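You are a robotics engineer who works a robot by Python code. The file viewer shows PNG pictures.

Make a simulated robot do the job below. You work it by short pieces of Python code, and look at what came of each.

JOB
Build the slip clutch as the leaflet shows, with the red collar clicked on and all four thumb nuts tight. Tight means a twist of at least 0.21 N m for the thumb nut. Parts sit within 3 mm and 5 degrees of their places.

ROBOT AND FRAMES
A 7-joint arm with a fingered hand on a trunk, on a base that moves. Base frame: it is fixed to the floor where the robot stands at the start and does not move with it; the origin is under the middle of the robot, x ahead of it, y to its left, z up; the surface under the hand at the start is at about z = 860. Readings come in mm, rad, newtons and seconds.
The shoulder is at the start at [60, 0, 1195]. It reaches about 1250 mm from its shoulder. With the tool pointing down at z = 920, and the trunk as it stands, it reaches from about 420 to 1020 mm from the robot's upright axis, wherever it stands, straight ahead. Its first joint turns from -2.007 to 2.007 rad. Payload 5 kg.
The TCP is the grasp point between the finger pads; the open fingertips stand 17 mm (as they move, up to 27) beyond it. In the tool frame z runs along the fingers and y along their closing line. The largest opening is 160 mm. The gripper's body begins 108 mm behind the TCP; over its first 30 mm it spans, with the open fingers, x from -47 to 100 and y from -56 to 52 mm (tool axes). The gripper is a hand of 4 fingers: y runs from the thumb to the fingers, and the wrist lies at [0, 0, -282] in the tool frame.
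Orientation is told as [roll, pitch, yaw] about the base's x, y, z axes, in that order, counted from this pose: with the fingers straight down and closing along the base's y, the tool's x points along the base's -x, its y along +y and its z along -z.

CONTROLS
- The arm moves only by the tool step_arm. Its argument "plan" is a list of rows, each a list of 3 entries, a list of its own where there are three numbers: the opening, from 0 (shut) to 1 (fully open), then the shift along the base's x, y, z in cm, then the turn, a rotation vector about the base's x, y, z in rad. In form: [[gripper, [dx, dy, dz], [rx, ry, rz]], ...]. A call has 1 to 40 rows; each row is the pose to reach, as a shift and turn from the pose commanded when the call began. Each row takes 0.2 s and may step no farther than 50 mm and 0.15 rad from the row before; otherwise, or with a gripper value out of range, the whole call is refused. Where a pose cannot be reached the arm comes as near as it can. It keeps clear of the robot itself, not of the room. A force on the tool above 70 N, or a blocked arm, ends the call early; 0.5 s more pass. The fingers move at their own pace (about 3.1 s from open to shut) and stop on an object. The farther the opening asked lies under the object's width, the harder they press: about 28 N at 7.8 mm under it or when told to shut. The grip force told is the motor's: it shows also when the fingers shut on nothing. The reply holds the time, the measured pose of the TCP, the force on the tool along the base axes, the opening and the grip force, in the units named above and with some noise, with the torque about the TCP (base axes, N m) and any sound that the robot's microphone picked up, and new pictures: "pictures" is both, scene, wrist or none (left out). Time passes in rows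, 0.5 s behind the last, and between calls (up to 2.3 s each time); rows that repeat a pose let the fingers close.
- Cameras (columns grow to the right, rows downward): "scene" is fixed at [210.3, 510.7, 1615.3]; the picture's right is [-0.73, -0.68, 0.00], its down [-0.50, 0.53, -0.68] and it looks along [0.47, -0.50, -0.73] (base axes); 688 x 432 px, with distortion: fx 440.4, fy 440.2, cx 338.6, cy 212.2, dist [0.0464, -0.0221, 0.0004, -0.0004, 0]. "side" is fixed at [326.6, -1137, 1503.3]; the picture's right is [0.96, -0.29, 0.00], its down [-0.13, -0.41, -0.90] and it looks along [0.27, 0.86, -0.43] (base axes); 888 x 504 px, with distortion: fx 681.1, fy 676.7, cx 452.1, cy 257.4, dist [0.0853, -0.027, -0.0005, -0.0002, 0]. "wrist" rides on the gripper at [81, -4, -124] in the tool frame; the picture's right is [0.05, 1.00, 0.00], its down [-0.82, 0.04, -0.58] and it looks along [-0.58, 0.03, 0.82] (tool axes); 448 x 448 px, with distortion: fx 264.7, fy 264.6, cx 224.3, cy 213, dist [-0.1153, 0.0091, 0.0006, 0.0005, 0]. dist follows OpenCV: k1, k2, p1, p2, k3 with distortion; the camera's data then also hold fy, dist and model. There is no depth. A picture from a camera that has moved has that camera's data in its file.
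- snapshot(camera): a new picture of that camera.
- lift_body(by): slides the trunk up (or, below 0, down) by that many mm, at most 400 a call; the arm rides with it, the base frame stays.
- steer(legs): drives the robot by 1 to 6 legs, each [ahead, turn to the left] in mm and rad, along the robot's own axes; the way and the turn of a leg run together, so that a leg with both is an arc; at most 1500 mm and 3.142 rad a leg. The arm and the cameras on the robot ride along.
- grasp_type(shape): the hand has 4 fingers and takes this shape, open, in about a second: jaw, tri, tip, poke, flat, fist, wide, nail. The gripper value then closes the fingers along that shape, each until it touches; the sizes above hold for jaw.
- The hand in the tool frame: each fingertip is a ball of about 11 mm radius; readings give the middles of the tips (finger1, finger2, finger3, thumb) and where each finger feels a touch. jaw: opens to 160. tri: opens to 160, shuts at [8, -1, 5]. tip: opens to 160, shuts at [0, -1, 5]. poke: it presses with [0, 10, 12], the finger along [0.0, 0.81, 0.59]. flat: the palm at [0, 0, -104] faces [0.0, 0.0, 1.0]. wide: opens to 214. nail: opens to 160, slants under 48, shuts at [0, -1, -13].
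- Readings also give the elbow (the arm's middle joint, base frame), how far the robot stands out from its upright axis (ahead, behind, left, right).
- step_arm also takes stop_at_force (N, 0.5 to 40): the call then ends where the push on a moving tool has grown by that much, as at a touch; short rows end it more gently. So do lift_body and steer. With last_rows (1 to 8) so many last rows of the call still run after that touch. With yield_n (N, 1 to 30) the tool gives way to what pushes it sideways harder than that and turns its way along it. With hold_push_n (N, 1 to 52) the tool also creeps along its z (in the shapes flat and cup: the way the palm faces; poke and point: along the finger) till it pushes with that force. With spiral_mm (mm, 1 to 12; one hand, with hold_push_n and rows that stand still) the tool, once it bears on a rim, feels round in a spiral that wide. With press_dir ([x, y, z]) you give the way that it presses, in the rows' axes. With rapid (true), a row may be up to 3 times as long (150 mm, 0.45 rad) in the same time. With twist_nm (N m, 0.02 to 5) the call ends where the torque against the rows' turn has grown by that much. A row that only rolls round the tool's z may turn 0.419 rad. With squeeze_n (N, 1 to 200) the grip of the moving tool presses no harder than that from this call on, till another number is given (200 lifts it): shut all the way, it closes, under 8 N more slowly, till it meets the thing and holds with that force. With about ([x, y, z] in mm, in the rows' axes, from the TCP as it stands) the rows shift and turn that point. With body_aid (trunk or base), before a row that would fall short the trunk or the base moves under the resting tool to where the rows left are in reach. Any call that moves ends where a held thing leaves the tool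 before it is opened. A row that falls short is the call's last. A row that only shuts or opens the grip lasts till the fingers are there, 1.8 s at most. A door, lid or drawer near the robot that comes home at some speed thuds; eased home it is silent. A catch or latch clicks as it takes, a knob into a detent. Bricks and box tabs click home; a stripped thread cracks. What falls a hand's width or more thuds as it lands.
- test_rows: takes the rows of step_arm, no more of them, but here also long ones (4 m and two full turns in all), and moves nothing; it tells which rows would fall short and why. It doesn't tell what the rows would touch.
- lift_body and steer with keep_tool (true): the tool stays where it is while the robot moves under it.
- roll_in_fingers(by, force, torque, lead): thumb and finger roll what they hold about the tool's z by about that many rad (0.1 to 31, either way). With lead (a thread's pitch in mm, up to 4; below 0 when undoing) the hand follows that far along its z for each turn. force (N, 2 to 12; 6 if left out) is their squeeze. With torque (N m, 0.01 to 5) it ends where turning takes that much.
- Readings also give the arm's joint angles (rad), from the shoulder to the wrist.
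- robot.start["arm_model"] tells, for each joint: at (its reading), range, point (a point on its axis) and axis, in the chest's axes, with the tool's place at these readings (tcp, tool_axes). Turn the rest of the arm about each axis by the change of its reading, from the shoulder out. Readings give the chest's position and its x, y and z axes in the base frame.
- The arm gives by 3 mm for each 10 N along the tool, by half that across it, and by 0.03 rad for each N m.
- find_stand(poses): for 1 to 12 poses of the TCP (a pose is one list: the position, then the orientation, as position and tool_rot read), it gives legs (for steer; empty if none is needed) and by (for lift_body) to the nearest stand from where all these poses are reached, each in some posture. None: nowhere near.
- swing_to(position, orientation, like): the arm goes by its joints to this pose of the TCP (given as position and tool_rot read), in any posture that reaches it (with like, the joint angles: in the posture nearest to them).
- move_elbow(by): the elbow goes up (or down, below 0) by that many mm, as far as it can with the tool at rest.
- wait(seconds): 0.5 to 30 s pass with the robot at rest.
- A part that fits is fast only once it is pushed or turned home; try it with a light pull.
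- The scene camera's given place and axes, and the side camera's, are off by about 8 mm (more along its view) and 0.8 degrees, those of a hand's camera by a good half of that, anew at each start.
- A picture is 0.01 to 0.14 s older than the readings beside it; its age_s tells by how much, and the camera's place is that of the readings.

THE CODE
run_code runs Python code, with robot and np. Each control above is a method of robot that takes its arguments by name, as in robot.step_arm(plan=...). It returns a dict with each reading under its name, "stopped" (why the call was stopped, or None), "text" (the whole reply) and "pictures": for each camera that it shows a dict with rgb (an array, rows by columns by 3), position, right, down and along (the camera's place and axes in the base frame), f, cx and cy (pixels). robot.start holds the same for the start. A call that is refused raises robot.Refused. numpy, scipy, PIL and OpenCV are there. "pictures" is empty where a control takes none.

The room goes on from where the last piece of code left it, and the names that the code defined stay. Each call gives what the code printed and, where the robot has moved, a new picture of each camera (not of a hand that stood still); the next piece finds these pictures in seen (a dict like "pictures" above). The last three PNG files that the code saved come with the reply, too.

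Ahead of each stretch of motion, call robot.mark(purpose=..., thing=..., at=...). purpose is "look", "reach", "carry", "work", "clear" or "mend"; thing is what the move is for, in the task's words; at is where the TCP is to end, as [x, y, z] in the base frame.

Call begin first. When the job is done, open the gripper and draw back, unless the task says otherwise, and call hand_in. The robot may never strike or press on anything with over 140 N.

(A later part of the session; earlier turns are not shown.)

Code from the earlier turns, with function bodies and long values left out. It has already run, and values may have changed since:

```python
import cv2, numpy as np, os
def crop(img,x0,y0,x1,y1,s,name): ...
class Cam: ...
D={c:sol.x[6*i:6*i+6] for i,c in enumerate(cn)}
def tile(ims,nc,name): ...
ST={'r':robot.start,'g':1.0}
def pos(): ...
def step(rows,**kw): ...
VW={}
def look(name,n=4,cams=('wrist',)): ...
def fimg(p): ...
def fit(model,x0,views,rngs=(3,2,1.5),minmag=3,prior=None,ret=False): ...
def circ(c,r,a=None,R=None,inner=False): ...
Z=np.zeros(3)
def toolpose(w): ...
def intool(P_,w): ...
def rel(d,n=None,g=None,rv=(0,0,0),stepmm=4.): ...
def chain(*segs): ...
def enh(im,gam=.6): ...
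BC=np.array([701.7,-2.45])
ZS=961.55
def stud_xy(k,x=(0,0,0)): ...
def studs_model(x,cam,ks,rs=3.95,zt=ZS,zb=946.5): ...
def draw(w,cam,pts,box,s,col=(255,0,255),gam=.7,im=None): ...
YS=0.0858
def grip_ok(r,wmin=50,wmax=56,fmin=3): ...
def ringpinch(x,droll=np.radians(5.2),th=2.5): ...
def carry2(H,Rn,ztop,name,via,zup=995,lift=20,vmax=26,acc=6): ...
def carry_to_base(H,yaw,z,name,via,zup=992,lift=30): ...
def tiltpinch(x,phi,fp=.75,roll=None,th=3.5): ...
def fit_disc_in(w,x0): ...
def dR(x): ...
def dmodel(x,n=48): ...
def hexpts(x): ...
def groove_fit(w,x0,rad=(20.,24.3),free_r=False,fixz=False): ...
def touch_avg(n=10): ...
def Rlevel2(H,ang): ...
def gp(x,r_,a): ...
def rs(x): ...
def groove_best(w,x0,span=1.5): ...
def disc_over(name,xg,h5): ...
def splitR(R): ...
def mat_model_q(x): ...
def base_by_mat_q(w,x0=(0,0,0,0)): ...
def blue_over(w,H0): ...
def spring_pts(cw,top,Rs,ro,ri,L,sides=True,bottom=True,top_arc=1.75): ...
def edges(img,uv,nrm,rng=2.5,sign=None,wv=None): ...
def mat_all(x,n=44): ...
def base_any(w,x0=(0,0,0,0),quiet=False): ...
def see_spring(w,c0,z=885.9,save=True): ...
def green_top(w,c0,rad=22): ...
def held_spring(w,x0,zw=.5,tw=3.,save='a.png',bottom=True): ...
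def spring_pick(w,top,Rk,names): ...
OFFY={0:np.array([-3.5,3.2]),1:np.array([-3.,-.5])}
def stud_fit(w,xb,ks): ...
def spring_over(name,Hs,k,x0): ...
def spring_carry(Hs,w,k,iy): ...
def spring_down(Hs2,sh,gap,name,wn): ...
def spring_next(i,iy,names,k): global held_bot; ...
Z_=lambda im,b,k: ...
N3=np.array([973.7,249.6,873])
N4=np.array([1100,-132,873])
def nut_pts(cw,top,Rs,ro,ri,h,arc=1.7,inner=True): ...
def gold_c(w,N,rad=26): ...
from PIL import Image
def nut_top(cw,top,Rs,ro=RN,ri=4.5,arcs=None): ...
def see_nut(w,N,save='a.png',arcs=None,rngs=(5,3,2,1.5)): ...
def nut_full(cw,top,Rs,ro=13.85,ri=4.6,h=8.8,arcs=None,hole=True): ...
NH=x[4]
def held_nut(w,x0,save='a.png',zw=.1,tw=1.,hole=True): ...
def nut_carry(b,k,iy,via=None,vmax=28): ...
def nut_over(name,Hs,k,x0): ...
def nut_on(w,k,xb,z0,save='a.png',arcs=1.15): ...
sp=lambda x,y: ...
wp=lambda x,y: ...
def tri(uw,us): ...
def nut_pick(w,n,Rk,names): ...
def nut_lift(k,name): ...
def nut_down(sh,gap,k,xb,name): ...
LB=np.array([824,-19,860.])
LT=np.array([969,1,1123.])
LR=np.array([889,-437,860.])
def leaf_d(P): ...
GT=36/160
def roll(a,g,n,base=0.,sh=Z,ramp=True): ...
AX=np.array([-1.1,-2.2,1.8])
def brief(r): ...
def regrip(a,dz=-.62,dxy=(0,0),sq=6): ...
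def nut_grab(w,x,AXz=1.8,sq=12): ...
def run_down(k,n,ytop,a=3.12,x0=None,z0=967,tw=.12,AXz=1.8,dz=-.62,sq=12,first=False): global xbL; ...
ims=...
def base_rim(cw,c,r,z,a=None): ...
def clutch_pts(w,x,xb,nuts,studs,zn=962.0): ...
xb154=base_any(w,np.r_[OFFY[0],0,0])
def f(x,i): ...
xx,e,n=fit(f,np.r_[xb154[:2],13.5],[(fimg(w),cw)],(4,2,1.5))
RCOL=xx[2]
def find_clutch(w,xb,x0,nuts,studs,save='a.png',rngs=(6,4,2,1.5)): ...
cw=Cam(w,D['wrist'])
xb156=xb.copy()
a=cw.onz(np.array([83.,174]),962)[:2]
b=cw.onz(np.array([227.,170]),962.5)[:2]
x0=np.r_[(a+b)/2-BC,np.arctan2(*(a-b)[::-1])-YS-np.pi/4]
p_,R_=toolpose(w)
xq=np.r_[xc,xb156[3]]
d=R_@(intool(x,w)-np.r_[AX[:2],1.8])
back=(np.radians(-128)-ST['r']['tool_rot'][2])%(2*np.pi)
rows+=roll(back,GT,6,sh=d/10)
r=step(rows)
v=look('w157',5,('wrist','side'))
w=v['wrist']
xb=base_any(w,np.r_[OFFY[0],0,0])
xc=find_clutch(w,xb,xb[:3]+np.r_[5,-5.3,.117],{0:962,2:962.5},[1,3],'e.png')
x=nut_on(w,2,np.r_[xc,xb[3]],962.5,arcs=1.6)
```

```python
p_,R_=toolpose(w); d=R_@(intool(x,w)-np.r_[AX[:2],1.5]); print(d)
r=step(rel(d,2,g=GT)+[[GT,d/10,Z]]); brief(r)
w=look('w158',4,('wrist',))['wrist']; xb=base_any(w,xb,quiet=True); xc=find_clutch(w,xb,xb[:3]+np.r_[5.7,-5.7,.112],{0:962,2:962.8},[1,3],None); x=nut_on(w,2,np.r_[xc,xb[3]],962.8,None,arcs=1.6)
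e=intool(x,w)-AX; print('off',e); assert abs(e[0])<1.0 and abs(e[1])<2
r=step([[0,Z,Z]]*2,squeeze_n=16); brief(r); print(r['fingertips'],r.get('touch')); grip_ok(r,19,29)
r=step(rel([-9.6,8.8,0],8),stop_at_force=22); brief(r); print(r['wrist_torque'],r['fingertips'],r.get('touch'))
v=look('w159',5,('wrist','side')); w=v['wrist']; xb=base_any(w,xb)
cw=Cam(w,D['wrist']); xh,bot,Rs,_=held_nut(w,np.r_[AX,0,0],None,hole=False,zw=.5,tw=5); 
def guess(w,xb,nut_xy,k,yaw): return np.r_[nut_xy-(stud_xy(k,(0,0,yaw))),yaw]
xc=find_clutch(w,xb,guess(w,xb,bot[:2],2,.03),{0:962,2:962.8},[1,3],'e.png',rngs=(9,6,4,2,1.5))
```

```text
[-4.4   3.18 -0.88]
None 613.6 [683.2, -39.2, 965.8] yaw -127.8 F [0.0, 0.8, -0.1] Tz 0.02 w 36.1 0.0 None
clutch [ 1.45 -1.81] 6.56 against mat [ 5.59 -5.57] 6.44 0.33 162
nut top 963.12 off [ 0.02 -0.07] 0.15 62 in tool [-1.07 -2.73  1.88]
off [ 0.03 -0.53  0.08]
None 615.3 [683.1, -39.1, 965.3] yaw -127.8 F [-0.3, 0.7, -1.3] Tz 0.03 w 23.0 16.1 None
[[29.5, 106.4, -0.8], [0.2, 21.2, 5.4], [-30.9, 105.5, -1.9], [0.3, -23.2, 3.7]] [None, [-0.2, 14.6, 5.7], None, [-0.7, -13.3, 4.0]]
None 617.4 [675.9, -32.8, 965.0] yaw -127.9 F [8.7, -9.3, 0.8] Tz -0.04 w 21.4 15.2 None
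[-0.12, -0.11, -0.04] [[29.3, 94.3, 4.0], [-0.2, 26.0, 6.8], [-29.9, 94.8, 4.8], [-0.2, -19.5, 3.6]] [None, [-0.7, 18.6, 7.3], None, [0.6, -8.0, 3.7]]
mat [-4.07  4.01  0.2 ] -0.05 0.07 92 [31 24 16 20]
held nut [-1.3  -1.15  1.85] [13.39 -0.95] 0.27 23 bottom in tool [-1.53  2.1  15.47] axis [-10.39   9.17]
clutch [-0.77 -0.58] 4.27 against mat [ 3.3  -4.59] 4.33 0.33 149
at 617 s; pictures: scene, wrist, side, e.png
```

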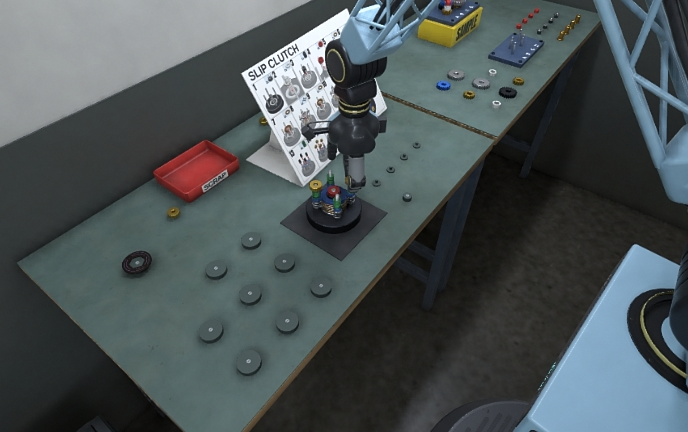

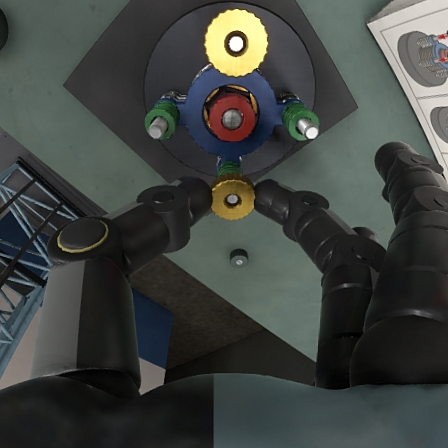

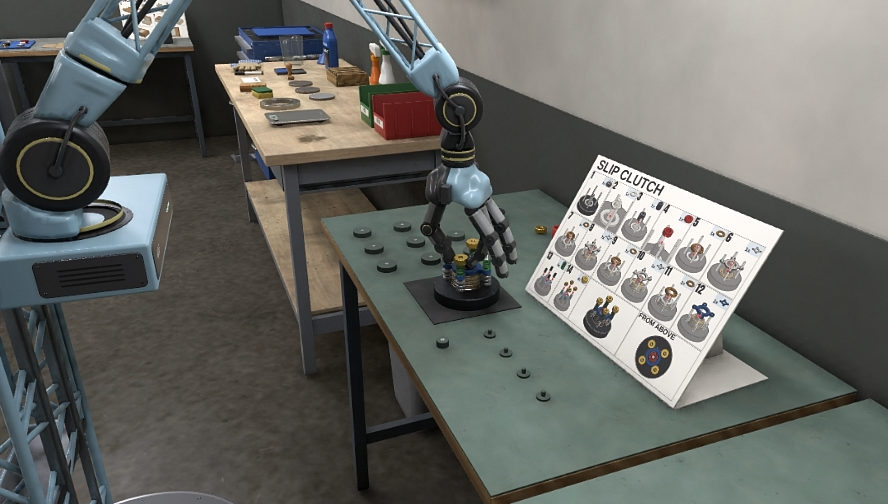

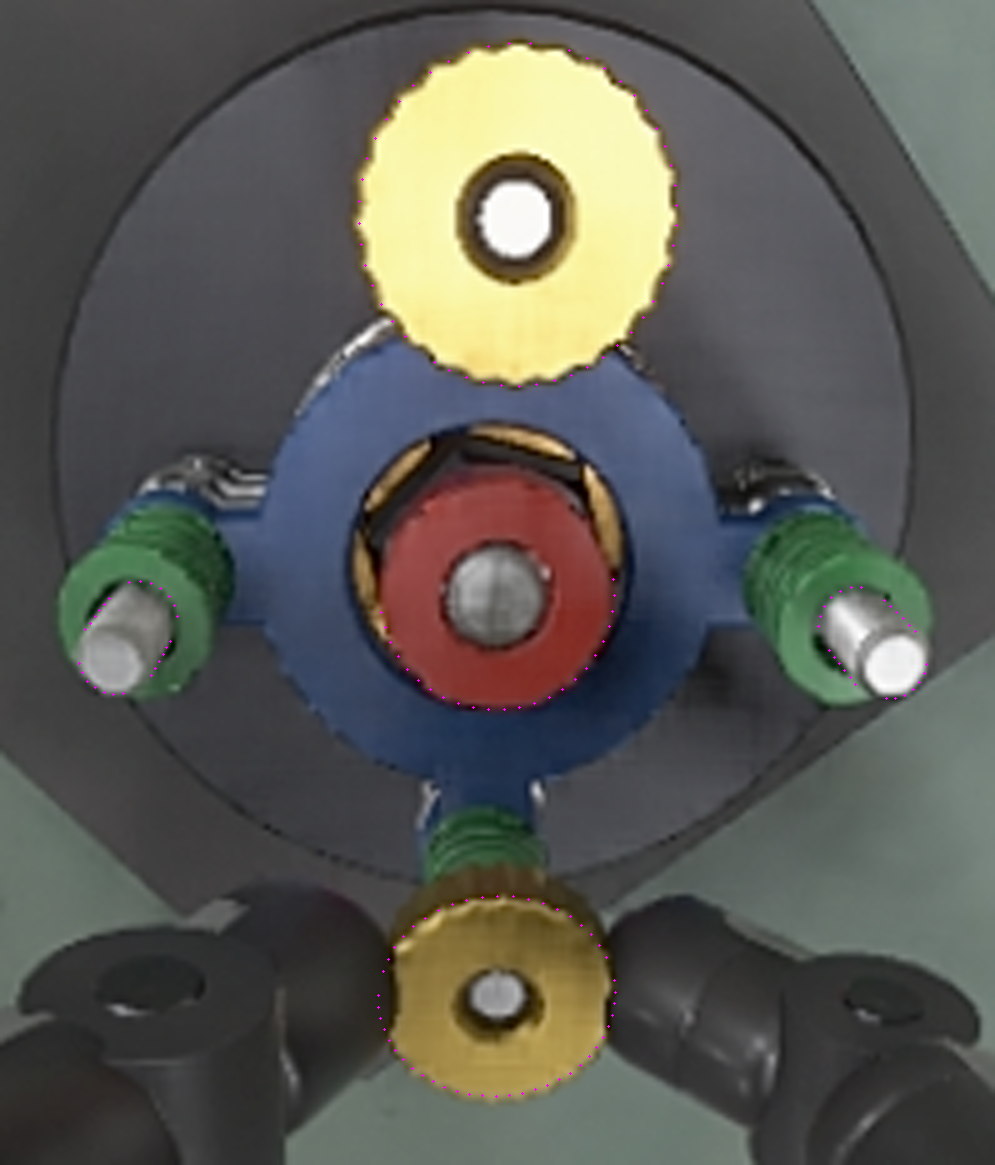

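```python
rows=chain(rel([-5.0,6.6,0],5),rel([0,0,0],1),rel([5.6,-5.8,0],3))
r=step(rows,stop_at_force=22); brief(r); print(r['wrist_torque'],r['fingertips'],r.get('touch'))
v=look('w160',5,('wrist','side')); w=v['wrist']; xb=base_any(w,xb)
xc=find_clutch(w,xb,xb[:3]+np.r_[1,-1,0.01],{0:962,2:962.8},[1,3],'e.png',rngs=(9,6,4,2,1.5)); x=nut_on(w,2,np.r_[xc,xb[3]],962.8,None)
```

```text
None 619.6 [672.7, -31.0, 966.6] yaw -128.0 F [-1.5, -0.9, 0.3] Tz -0.09 w 22.1 16.5 None
[-0.03, 0.05, -0.09] [[29.3, 94.3, 4.0], [-0.1, 21.8, 6.2], [-29.9, 94.8, 4.8], [-0.2, -21.6, 3.5]] [None, [0.6, 14.6, 6.2], None, [-1.2, -13.2, 3.4]]
mat [-4.59  3.23 -0.03] 0.2 0.07 92 [30 24 17 21]
clutch [-4.98  1.91] 0.16 against mat [-0.39 -1.32] -0.04 0.33 152
nut top 963.38 off [ 0.15 -0.08] 0.16 63 in tool [-2.16 -0.68  2.19]
at 620 s; pictures: scene, wrist, side, e.png
```

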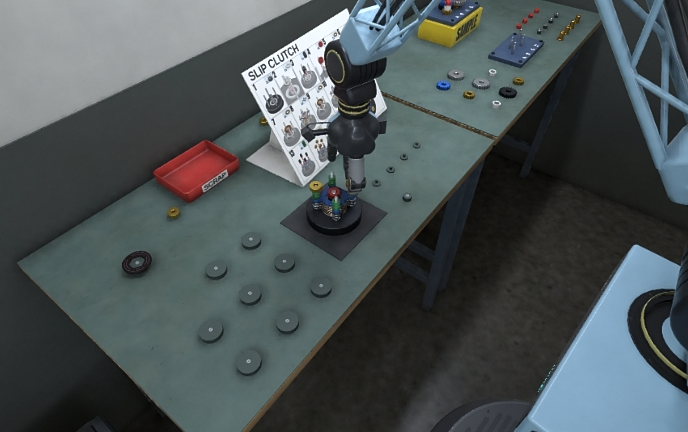

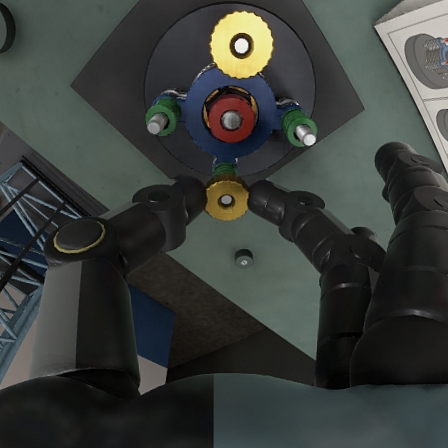

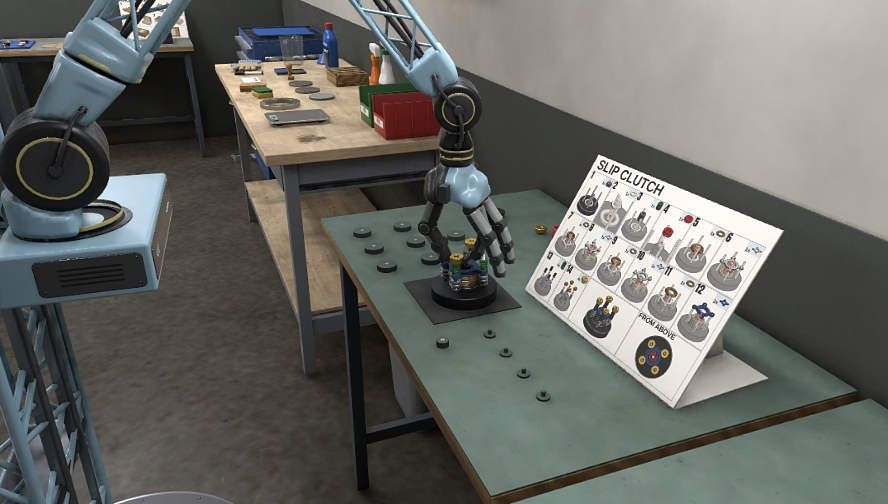

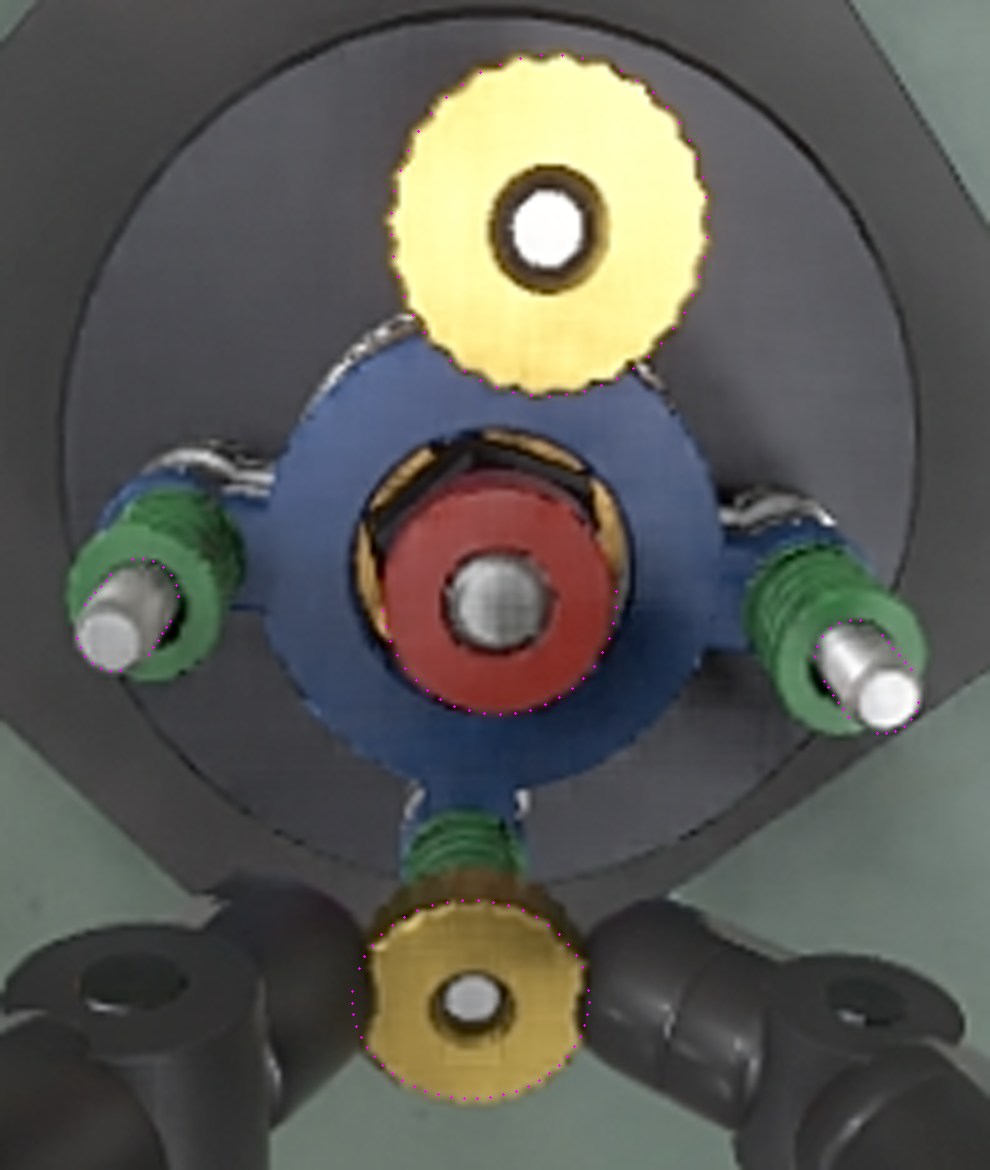

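```python
def centre_on(k,xq,z0,name,AXz=1.5,tol=.5,opening=True):
    """fingers open; bring the nut onto the wrist axis, checked by picture"""
    for it in range(3):
        w=look(name,4,('wrist',))['wrist']; p_,R_=toolpose(w); cw=Cam(w,D['wrist'])
        x=nut_free(w,xq,None); e=intool(x,w)-np.r_[AX[:2],AXz]
        if abs(e[0])<tol and abs(e[1])<1.1 and abs(e[2])<1.3: return w,e
        d=R_@e; r=step([[GT,d/10,Z]]); 
    return w,e
def nut_free(w,xt,save='a.png',arcs=1.5):
    """nut near the tool point xt; depth from its size"""
    p_,R_=toolpose(w); cw=Cam(w,D['wrist'])
    f=lambda x,i:nut_full(cw,p_+R_@x,np.eye(3),h=NH,arcs=arcs,hole=False)
    x,e,n=fit(f,xt,[(fimg(w),cw)],(6,4,2,1.5),minmag=2,prior=lambda x:np.r_[(x[2]-xt[2])*1.0])
    print('nut in tool',x,round(e,2),n)
    if save: Image.fromarray(draw(w,cw,f(x,0)[0],np.array([170,150,280,250]),9)).save(save)
    return p_+R_@x
robot.mark(purpose='work',thing='thumb nut',at=list(pos()))
p_,R_=toolpose(w); d=R_@(intool(x,w)-np.r_[AX[:2],1.5]); print(d)
r=step([[GT,Z,Z],[GT,d/10,Z]]); brief(r)
w=look('w161',5,('wrist',))['wrist']; xb=base_any(w,xb,quiet=True); xc=find_clutch(w,xb,xb[:3]+np.r_[-.4,-1.3,0],{0:962,2:962.8},[1,3],None); x=nut_on(w,2,np.r_[xc,xb[3]],962.8,None,arcs=1.6); nut_free(w,intool(x,w))
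```

```text
[ 0.54 -1.78 -0.69]
None 621.3 [674.2, -32.0, 963.9] yaw -127.9 F [-0.3, -0.2, 0.1] Tz -0.02 w 35.2 0.0 None
clutch [-5.26  1.89] 0.11 against mat [-0.9  -1.17] -0.01 0.32 161
nut top 963.14 off [ 0.1  -0.06] 0.19 64 in tool [-1.98 -2.84  1.09]
nut in tool [-1.99 -2.82  1.1 ] 0.19 63
at 621 s; pictures: scene, wrist, side, a.png
```

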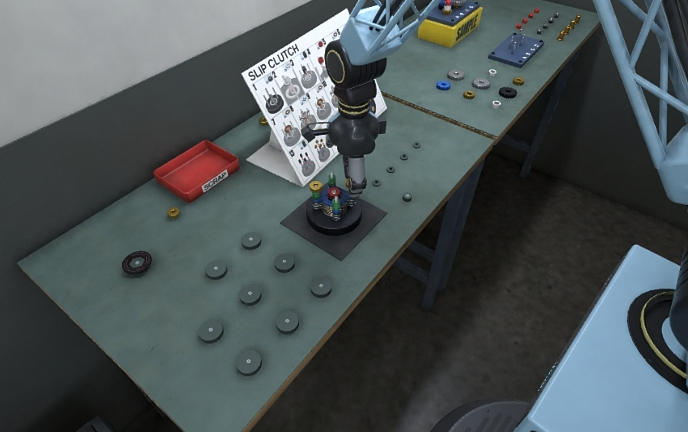

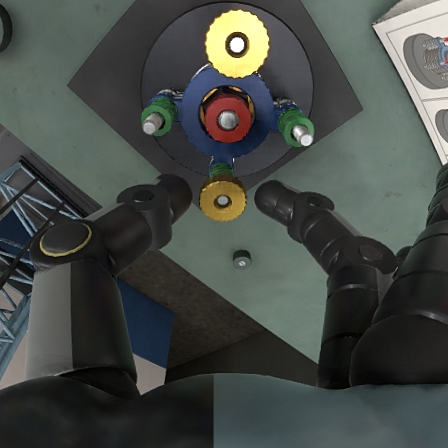

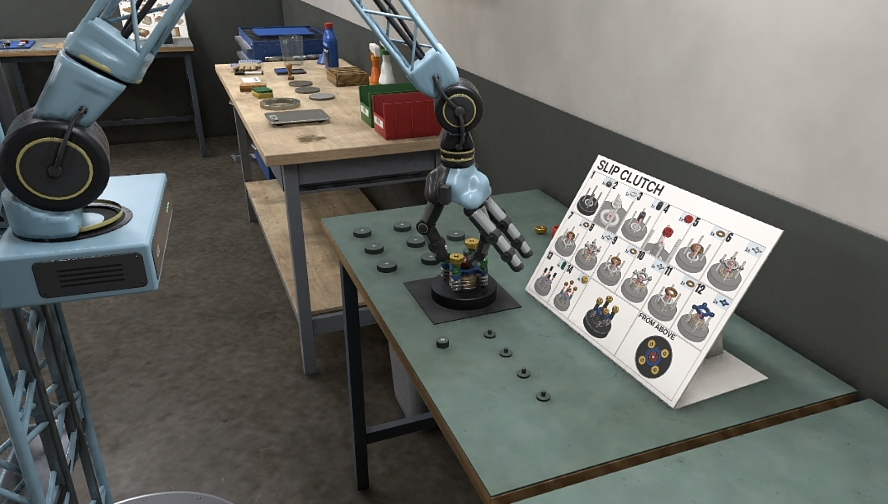

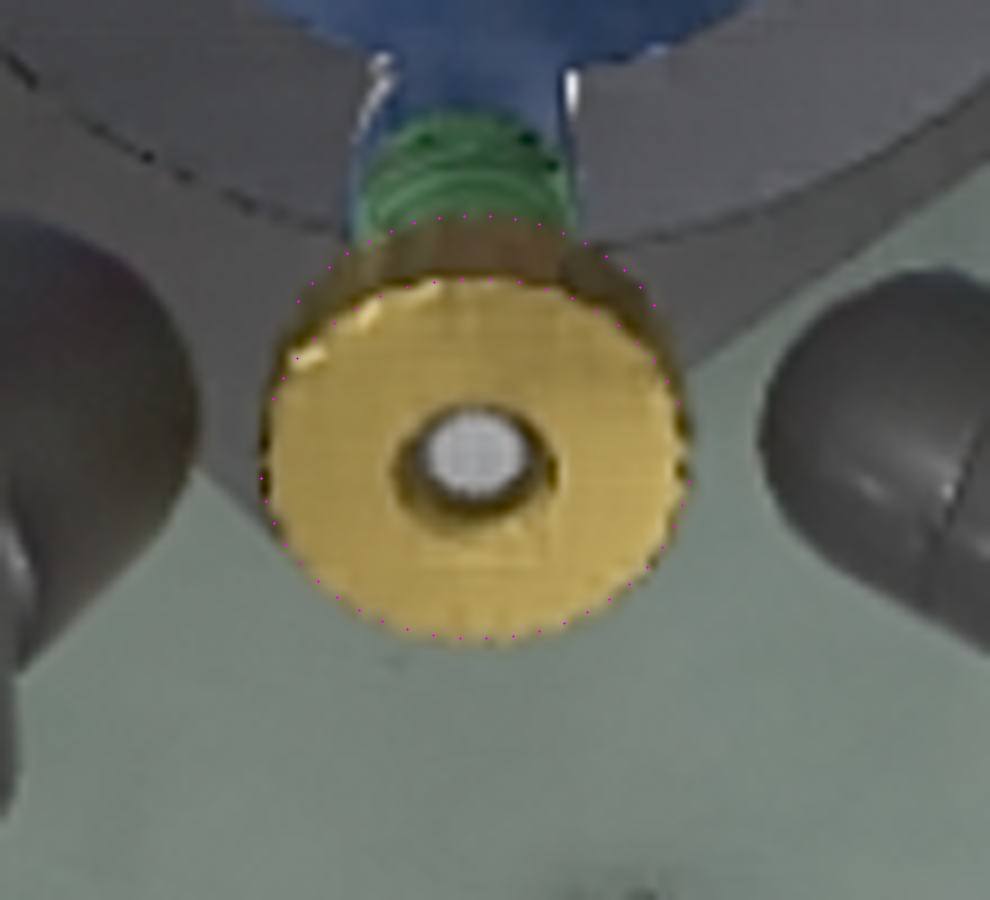

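```python
p_,R_=toolpose(w); d=R_@np.array([-.85,-.3,0])
r=step([[GT,d/10,Z],[0,d/10,Z],[0,d/10,Z]],squeeze_n=22); brief(r); print(r['fingertips'],r.get('touch')); grip_ok(r,19,29)
w=look('w162',4,('wrist',))['wrist']; xt=intool(nut_free(w,np.r_[-1.2,-2.5,1.1],None,1.15),w)
assert abs(xt[0]+1.2)<.8 and np.hypot(*r['wrist_force'][:2])<4
r=step(roll(-.5,0,12,ramp=False),twist_nm=.27); brief(r); print(r['wrist_torque'],r['fingertips'],r.get('touch'))
w=look('w163',4,('wrist',))['wrist']; xt=intool(nut_free(w,xt,'a.png',1.15),w)
xb=base_any(w,xb,quiet=True); xc=find_clutch(w,xb,xb[:3]+np.r_[-.9,-1.2,0],{0:962,2:962.8},[1,3],None)
```

```text
None 623.2 [672.0, -31.0, 964.4] yaw -128.0 F [-1.7, 2.2, 0.0] Tz -0.02 w 21.7 21.7 None
[[30.5, 104.7, 0.3], [-0.1, 20.8, 6.9], [-30.0, 104.5, 0.0], [0.6, -23.5, 3.8]] [None, [-0.6, 12.6, 6.0], None, [-0.9, -13.1, 3.8]]
nut in tool [-1.05 -2.01  1.07] 0.17 61
stopped in row 6: the torque grew by the amount asked; the commanded pose is now the measured one 625.2 [672.2, -30.9, 964.3] yaw -138.5 F [-2.2, 0.8, 0.4] Tz 0.24 w 21.7 22.3 None
[-0.01, 0.01, 0.24] [[30.7, 99.7, 2.1], [-0.1, 20.8, 6.9], [-29.3, 98.7, 3.2], [0.6, -23.5, 3.8]] [None, [-1.1, 13.4, 6.4], None, [1.7, -14.1, 3.4]]
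nut in tool [-1.19 -2.1   0.97] 0.14 62
clutch [-4.28  1.43] 0.51 against mat [-1.06 -0.92] 0.44 0.28 150
at 625 s; pictures: scene, wrist, side, a.png
```

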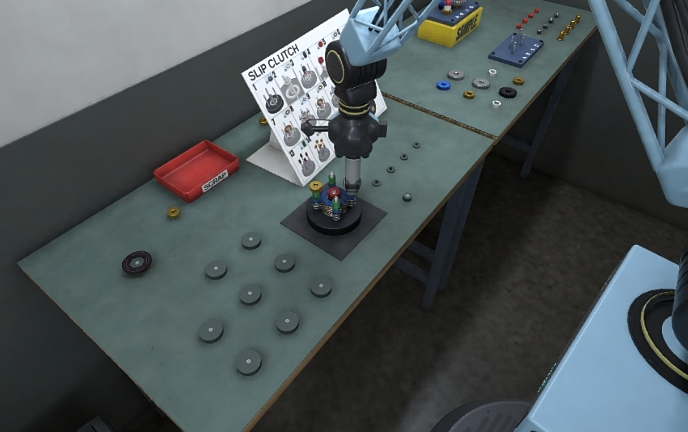

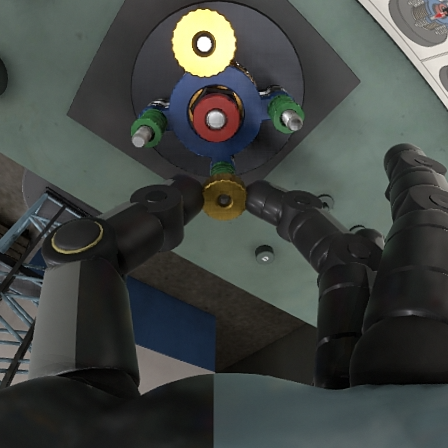

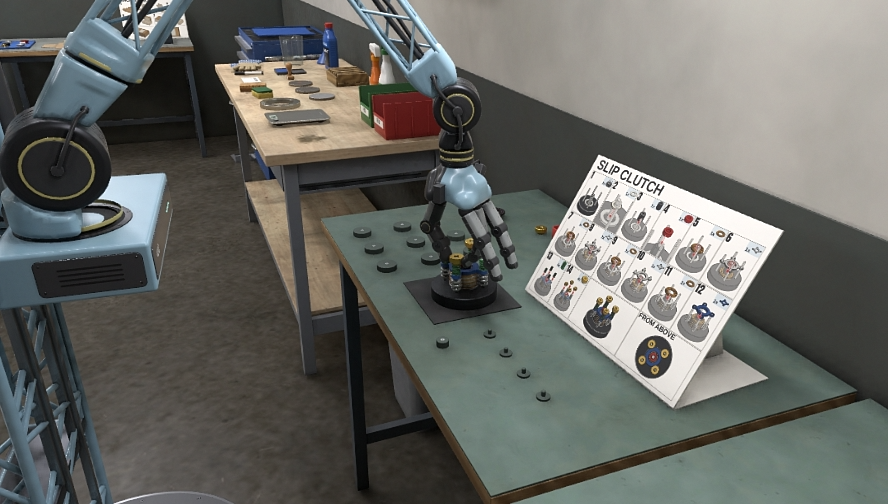

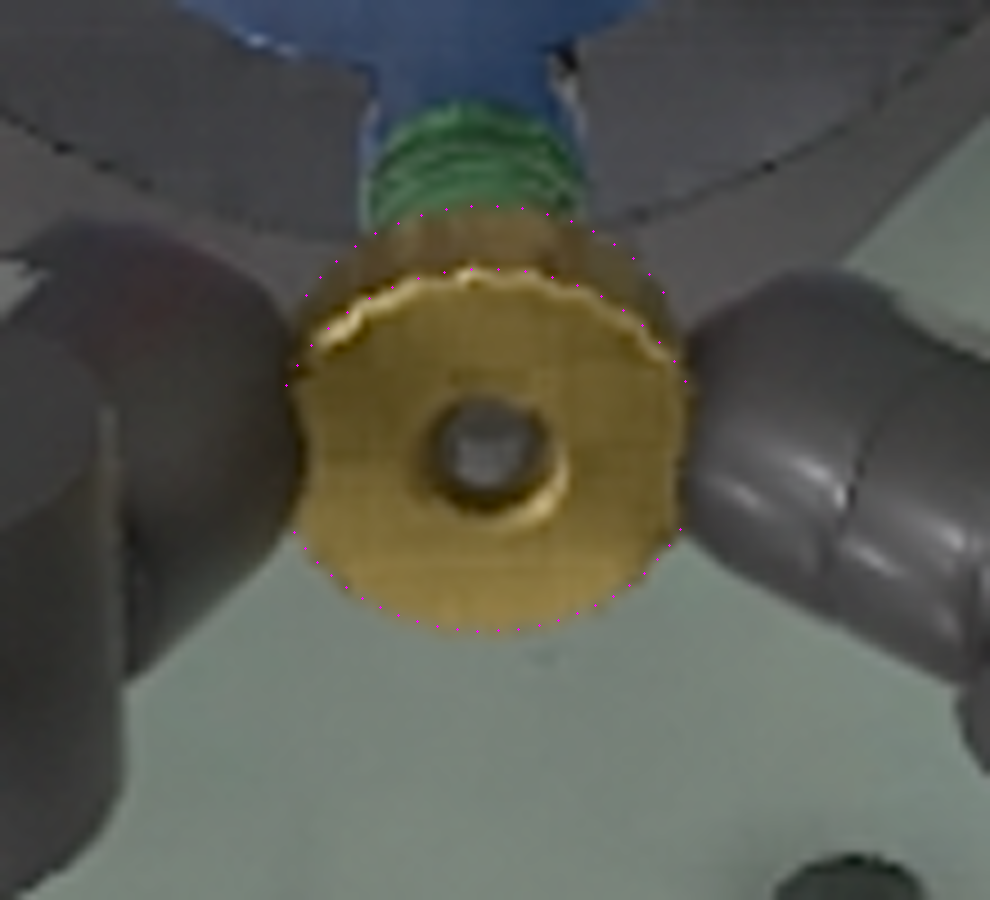

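```python
r=step([[0,Z,Z]]+roll(-.1,0,5,ramp=False),twist_nm=.06,squeeze_n=27); brief(r); print(r['wrist_torque'],r['fingertips'],r.get('touch'))
w=look('w164',4,('wrist',))['wrist']; xt=intool(nut_free(w,xt,'a.png',1.15),w)
```

```text
stopped in row 4: the torque grew by the amount asked; the commanded pose is now the measured one 626.4 [672.1, -30.8, 964.2] yaw -139.4 F [-0.9, -0.8, -0.4] Tz 0.29 w 21.6 26.9 None
[0.02, -0.02, 0.29] [[29.8, 94.3, 4.8], [-0.1, 20.8, 6.9], [-29.3, 98.7, 3.2], [0.6, -23.5, 3.8]] [None, [-1.6, 14.0, 5.7], None, [0.8, -12.3, 4.0]]
nut in tool [-1.17 -1.88  0.85] 0.19 62
at 626 s; pictures: scene, wrist, side, a.png
```

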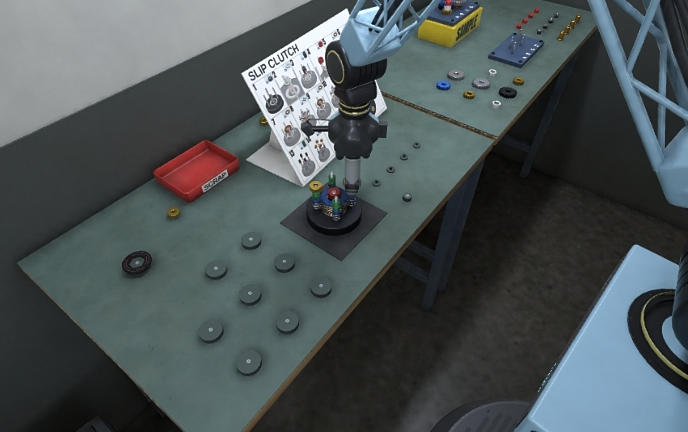

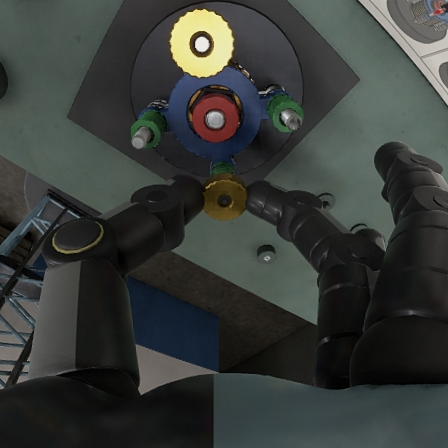

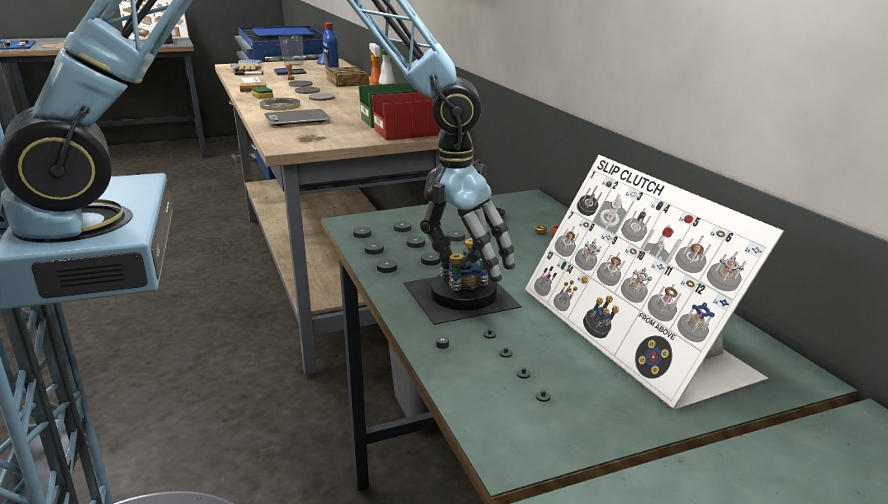

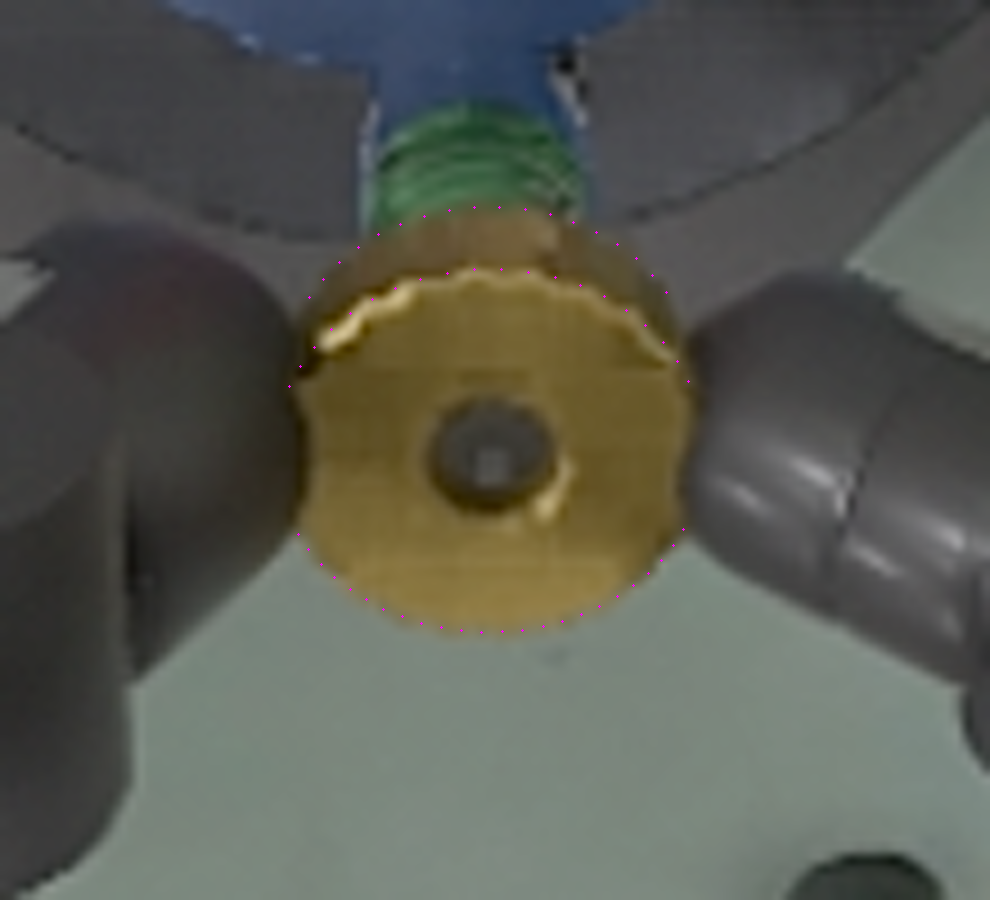

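```python
v=look('w165',10,('scene','side'))
crop(enh(v['scene']['rgb'],.8),140,60,330,235,6,'a.png'); crop(enh(v['side']['rgb'],.8),500,140,888,440,3,'b.png')
cs=Cam(v['scene'],D['scene']); cd=Cam(v['side'],D['side'])
print(cs.proj(np.array([N3,N4,[702,-2,885],LB,LT],float)), cd.proj(np.array([N3,N4,LB,LT,LR],float)))
```

```text
[[173.28 211.7 ]
 [263.86 120.57]
 [332.82 208.15]
 [302.17 187.8 ]
 [242.19  73.88]] [[540.36 227.95]
 [679.83 292.5 ]
 [524.78 290.97]
 [598.14 155.56]
 [674.05 411.28]]
at 626 s; pictures: a.png, b.png
```

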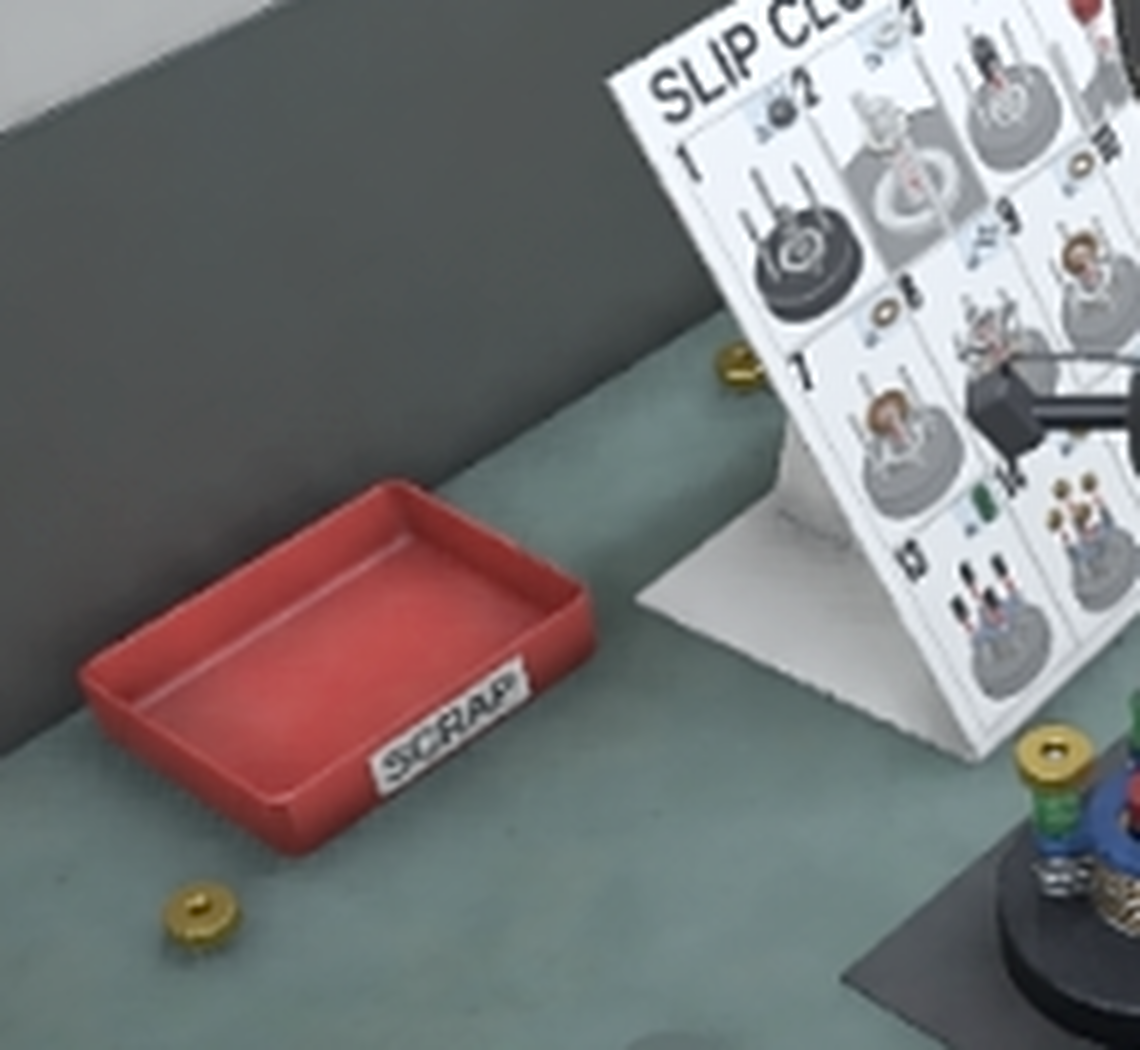

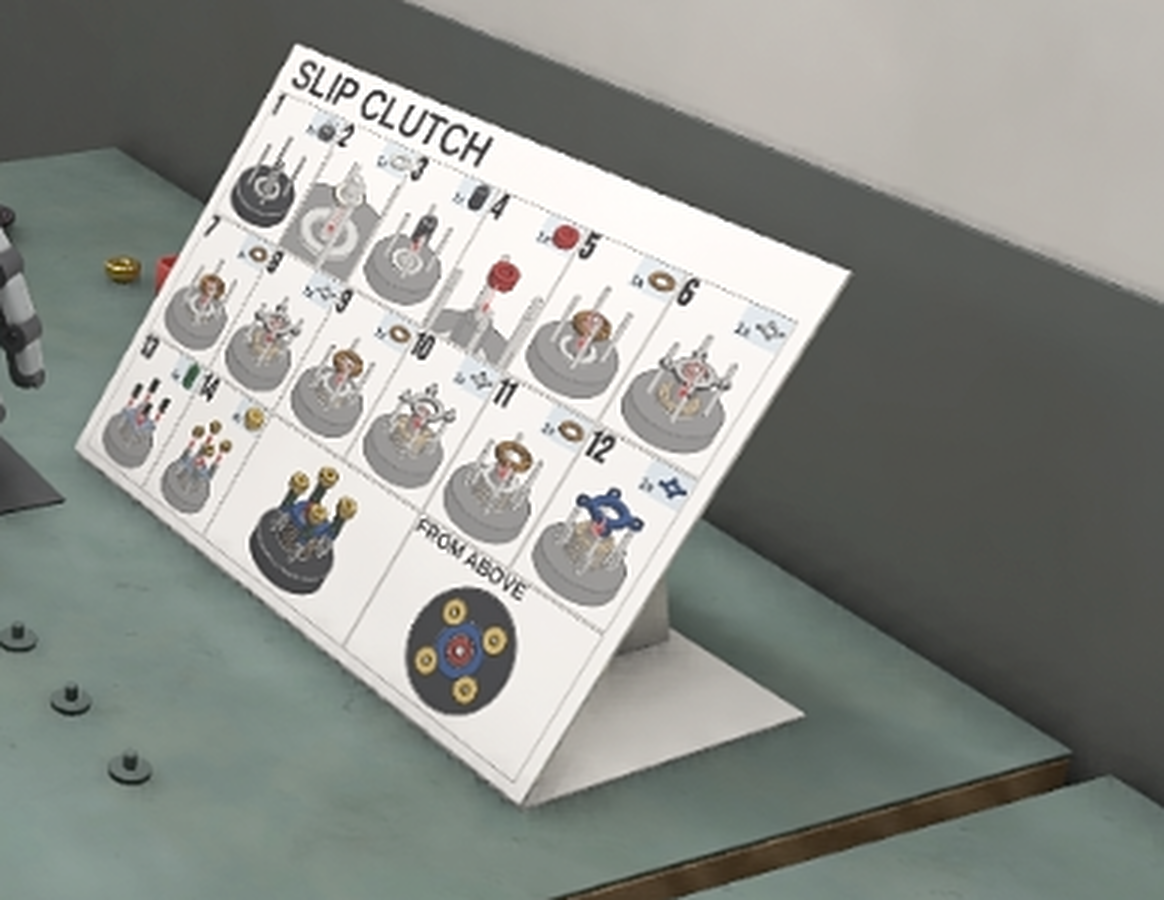

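```python
S_=lambda x,y:np.array([140+(x+.5)/6-.5,60+(y+.5)/6-.5]); Dd=lambda x,y:np.array([500+(x+.5)/3-.5,140+(y+.5)/3-.5])
print('back edge scene',[cs.onz(S_(*q),860.3).round(0) for q in((0,755),(440,480),(722,318))])
print('back edge side',[cd.onz(Dd(*q),860.3).round(0) for q in((115,148),(705,522),(1072,752))])
print('foot',cs.onz(S_(637,600),862).round(0),cd.onz(Dd(803,715),862).round(0),'strut',cs.onz(S_(778,495),862).round(0),cd.onz(Dd(668,632),862).round(0))
print('tray bottom',cs.onz(S_(297,855),860.3).round(0),cs.onz(S_(597,645),860.3).round(0),'top',[cs.onz(S_(*q),890).round(0) for q in((78,680),(395,480),(590,590),(275,800))])
print('N3',cs.onz(S_(201,908),874.3),cd.onz(Dd(122,264),874.3),'N4',cs.onz(S_(741,362),874.3))
for z in (950,1000,1050,1100,1150):
    a=[cs.onz(S_(*q),z) for q in((0,135),(285,0))]; b=[cd.onz(Dd(*q),z) for q in((405,0),(1164,297))]
    print(z,np.round(a+b)[:,:2].tolist())
```

```text
back edge scene [array([1127.,  251.,  860.]), array([1149.,   14.,  860.]), array([1155., -162.,  860.])]
back edge side [array([1096.,  546.,  860.]), array([1163., -213.,  860.]), array([1186., -466.,  860.])]
foot [1012.    8.  862.] [1076. -405.  862.] strut [1024.  -84.  862.] [1060. -317.  862.]
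tray bottom [987. 202. 860.] [1002.   39.  860.] top [array([1108.,  216.,  890.]), array([1126.,   47.,  890.]), array([1002.,   36.,  890.]), array([989., 202., 890.])]
N3 [974.87 248.97 874.3 ] [973.04 248.41 874.3 ] N4 [1102.55 -131.47  874.3 ]
950 [[1411.0, 53.0], [1426.0, -116.0], [1445.0, 642.0], [1524.0, -169.0]]
1000 [[1320.0, 88.0], [1335.0, -69.0], [1343.0, 480.0], [1416.0, -257.0]]
1050 [[1230.0, 122.0], [1243.0, -22.0], [1242.0, 318.0], [1307.0, -345.0]]
1100 [[1140.0, 156.0], [1152.0, 25.0], [1141.0, 156.0], [1199.0, -433.0]]
1150 [[1050.0, 190.0], [1060.0, 72.0], [1039.0, -6.0], [1090.0, -521.0]]
at 626 s; pictures: none, as the robot has not moved
```

```python
h=lambda x,y:np.array([(x+.5)/2-.5,(y+.5)/2-.5])
print('bin bottom',cd.onz(h(825,836),0).round(0),cd.onz(h(795,800),0).round(0),'leg foot',cd.onz(h(725,978),0).round(0),'scene leg',cs.onz(h(856,617),0).round(0),cs.onz(h(880,582),0).round(0))
print('front edge',[cs.onz(h(*q),860.3).round(0) for q in((487,860),(750,530),(985,278))],cd.onz(h(643,436),860.3).round(0))
# strut lean: edge seen from the scene camera, in the plane through its foot across the leaflet
def on_plane(cam,uv,P0,n):
    a=cam.onz(uv,800.); d=a-cam.C; return cam.C+d*((P0-cam.C)@n)/(d@n)
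u=(LB-LR)/np.linalg.norm(LB-LR)
print('strut scene',on_plane(cs,S_(787,412),cs.onz(S_(778,495),862),u).round(0),'side',on_plane(cd,Dd(666,585),cd.onz(Dd(668,632),862),u).round(0))
crop(enh(v['side']['rgb'],.5),0,150,520,504,3,'a.png'); crop(enh(v['scene']['rgb'],.5),330,130,688,432,4,'b.png')
print(robot.find_stand(poses=[[1102,-131,859,0,0,.1],[974,249,859,0,0,-.7],[671,23,955,0,0,-.7],[1090,80,1000,0,0,.1]])['text'])
```

```text
bin bottom [755. 721.   0.] [728. 835.   0.] leg foot [534. 442.  -0.] scene leg [ 606. -466.    0.] [ 618. -573.    0.]
front edge [array([484., 437., 860.]), array([538.,  42., 860.]), array([ 577., -520.,  860.])] [483. 496. 860.]
strut scene [1011.  -86.  914.] side [1051. -318.  895.]
legs: [[0.0, -0.464], [335.4, 0.0], [0.0, 0.464]]
by: 0.0
at 626 s; pictures: scene, wrist, side, a.png, b.png
```

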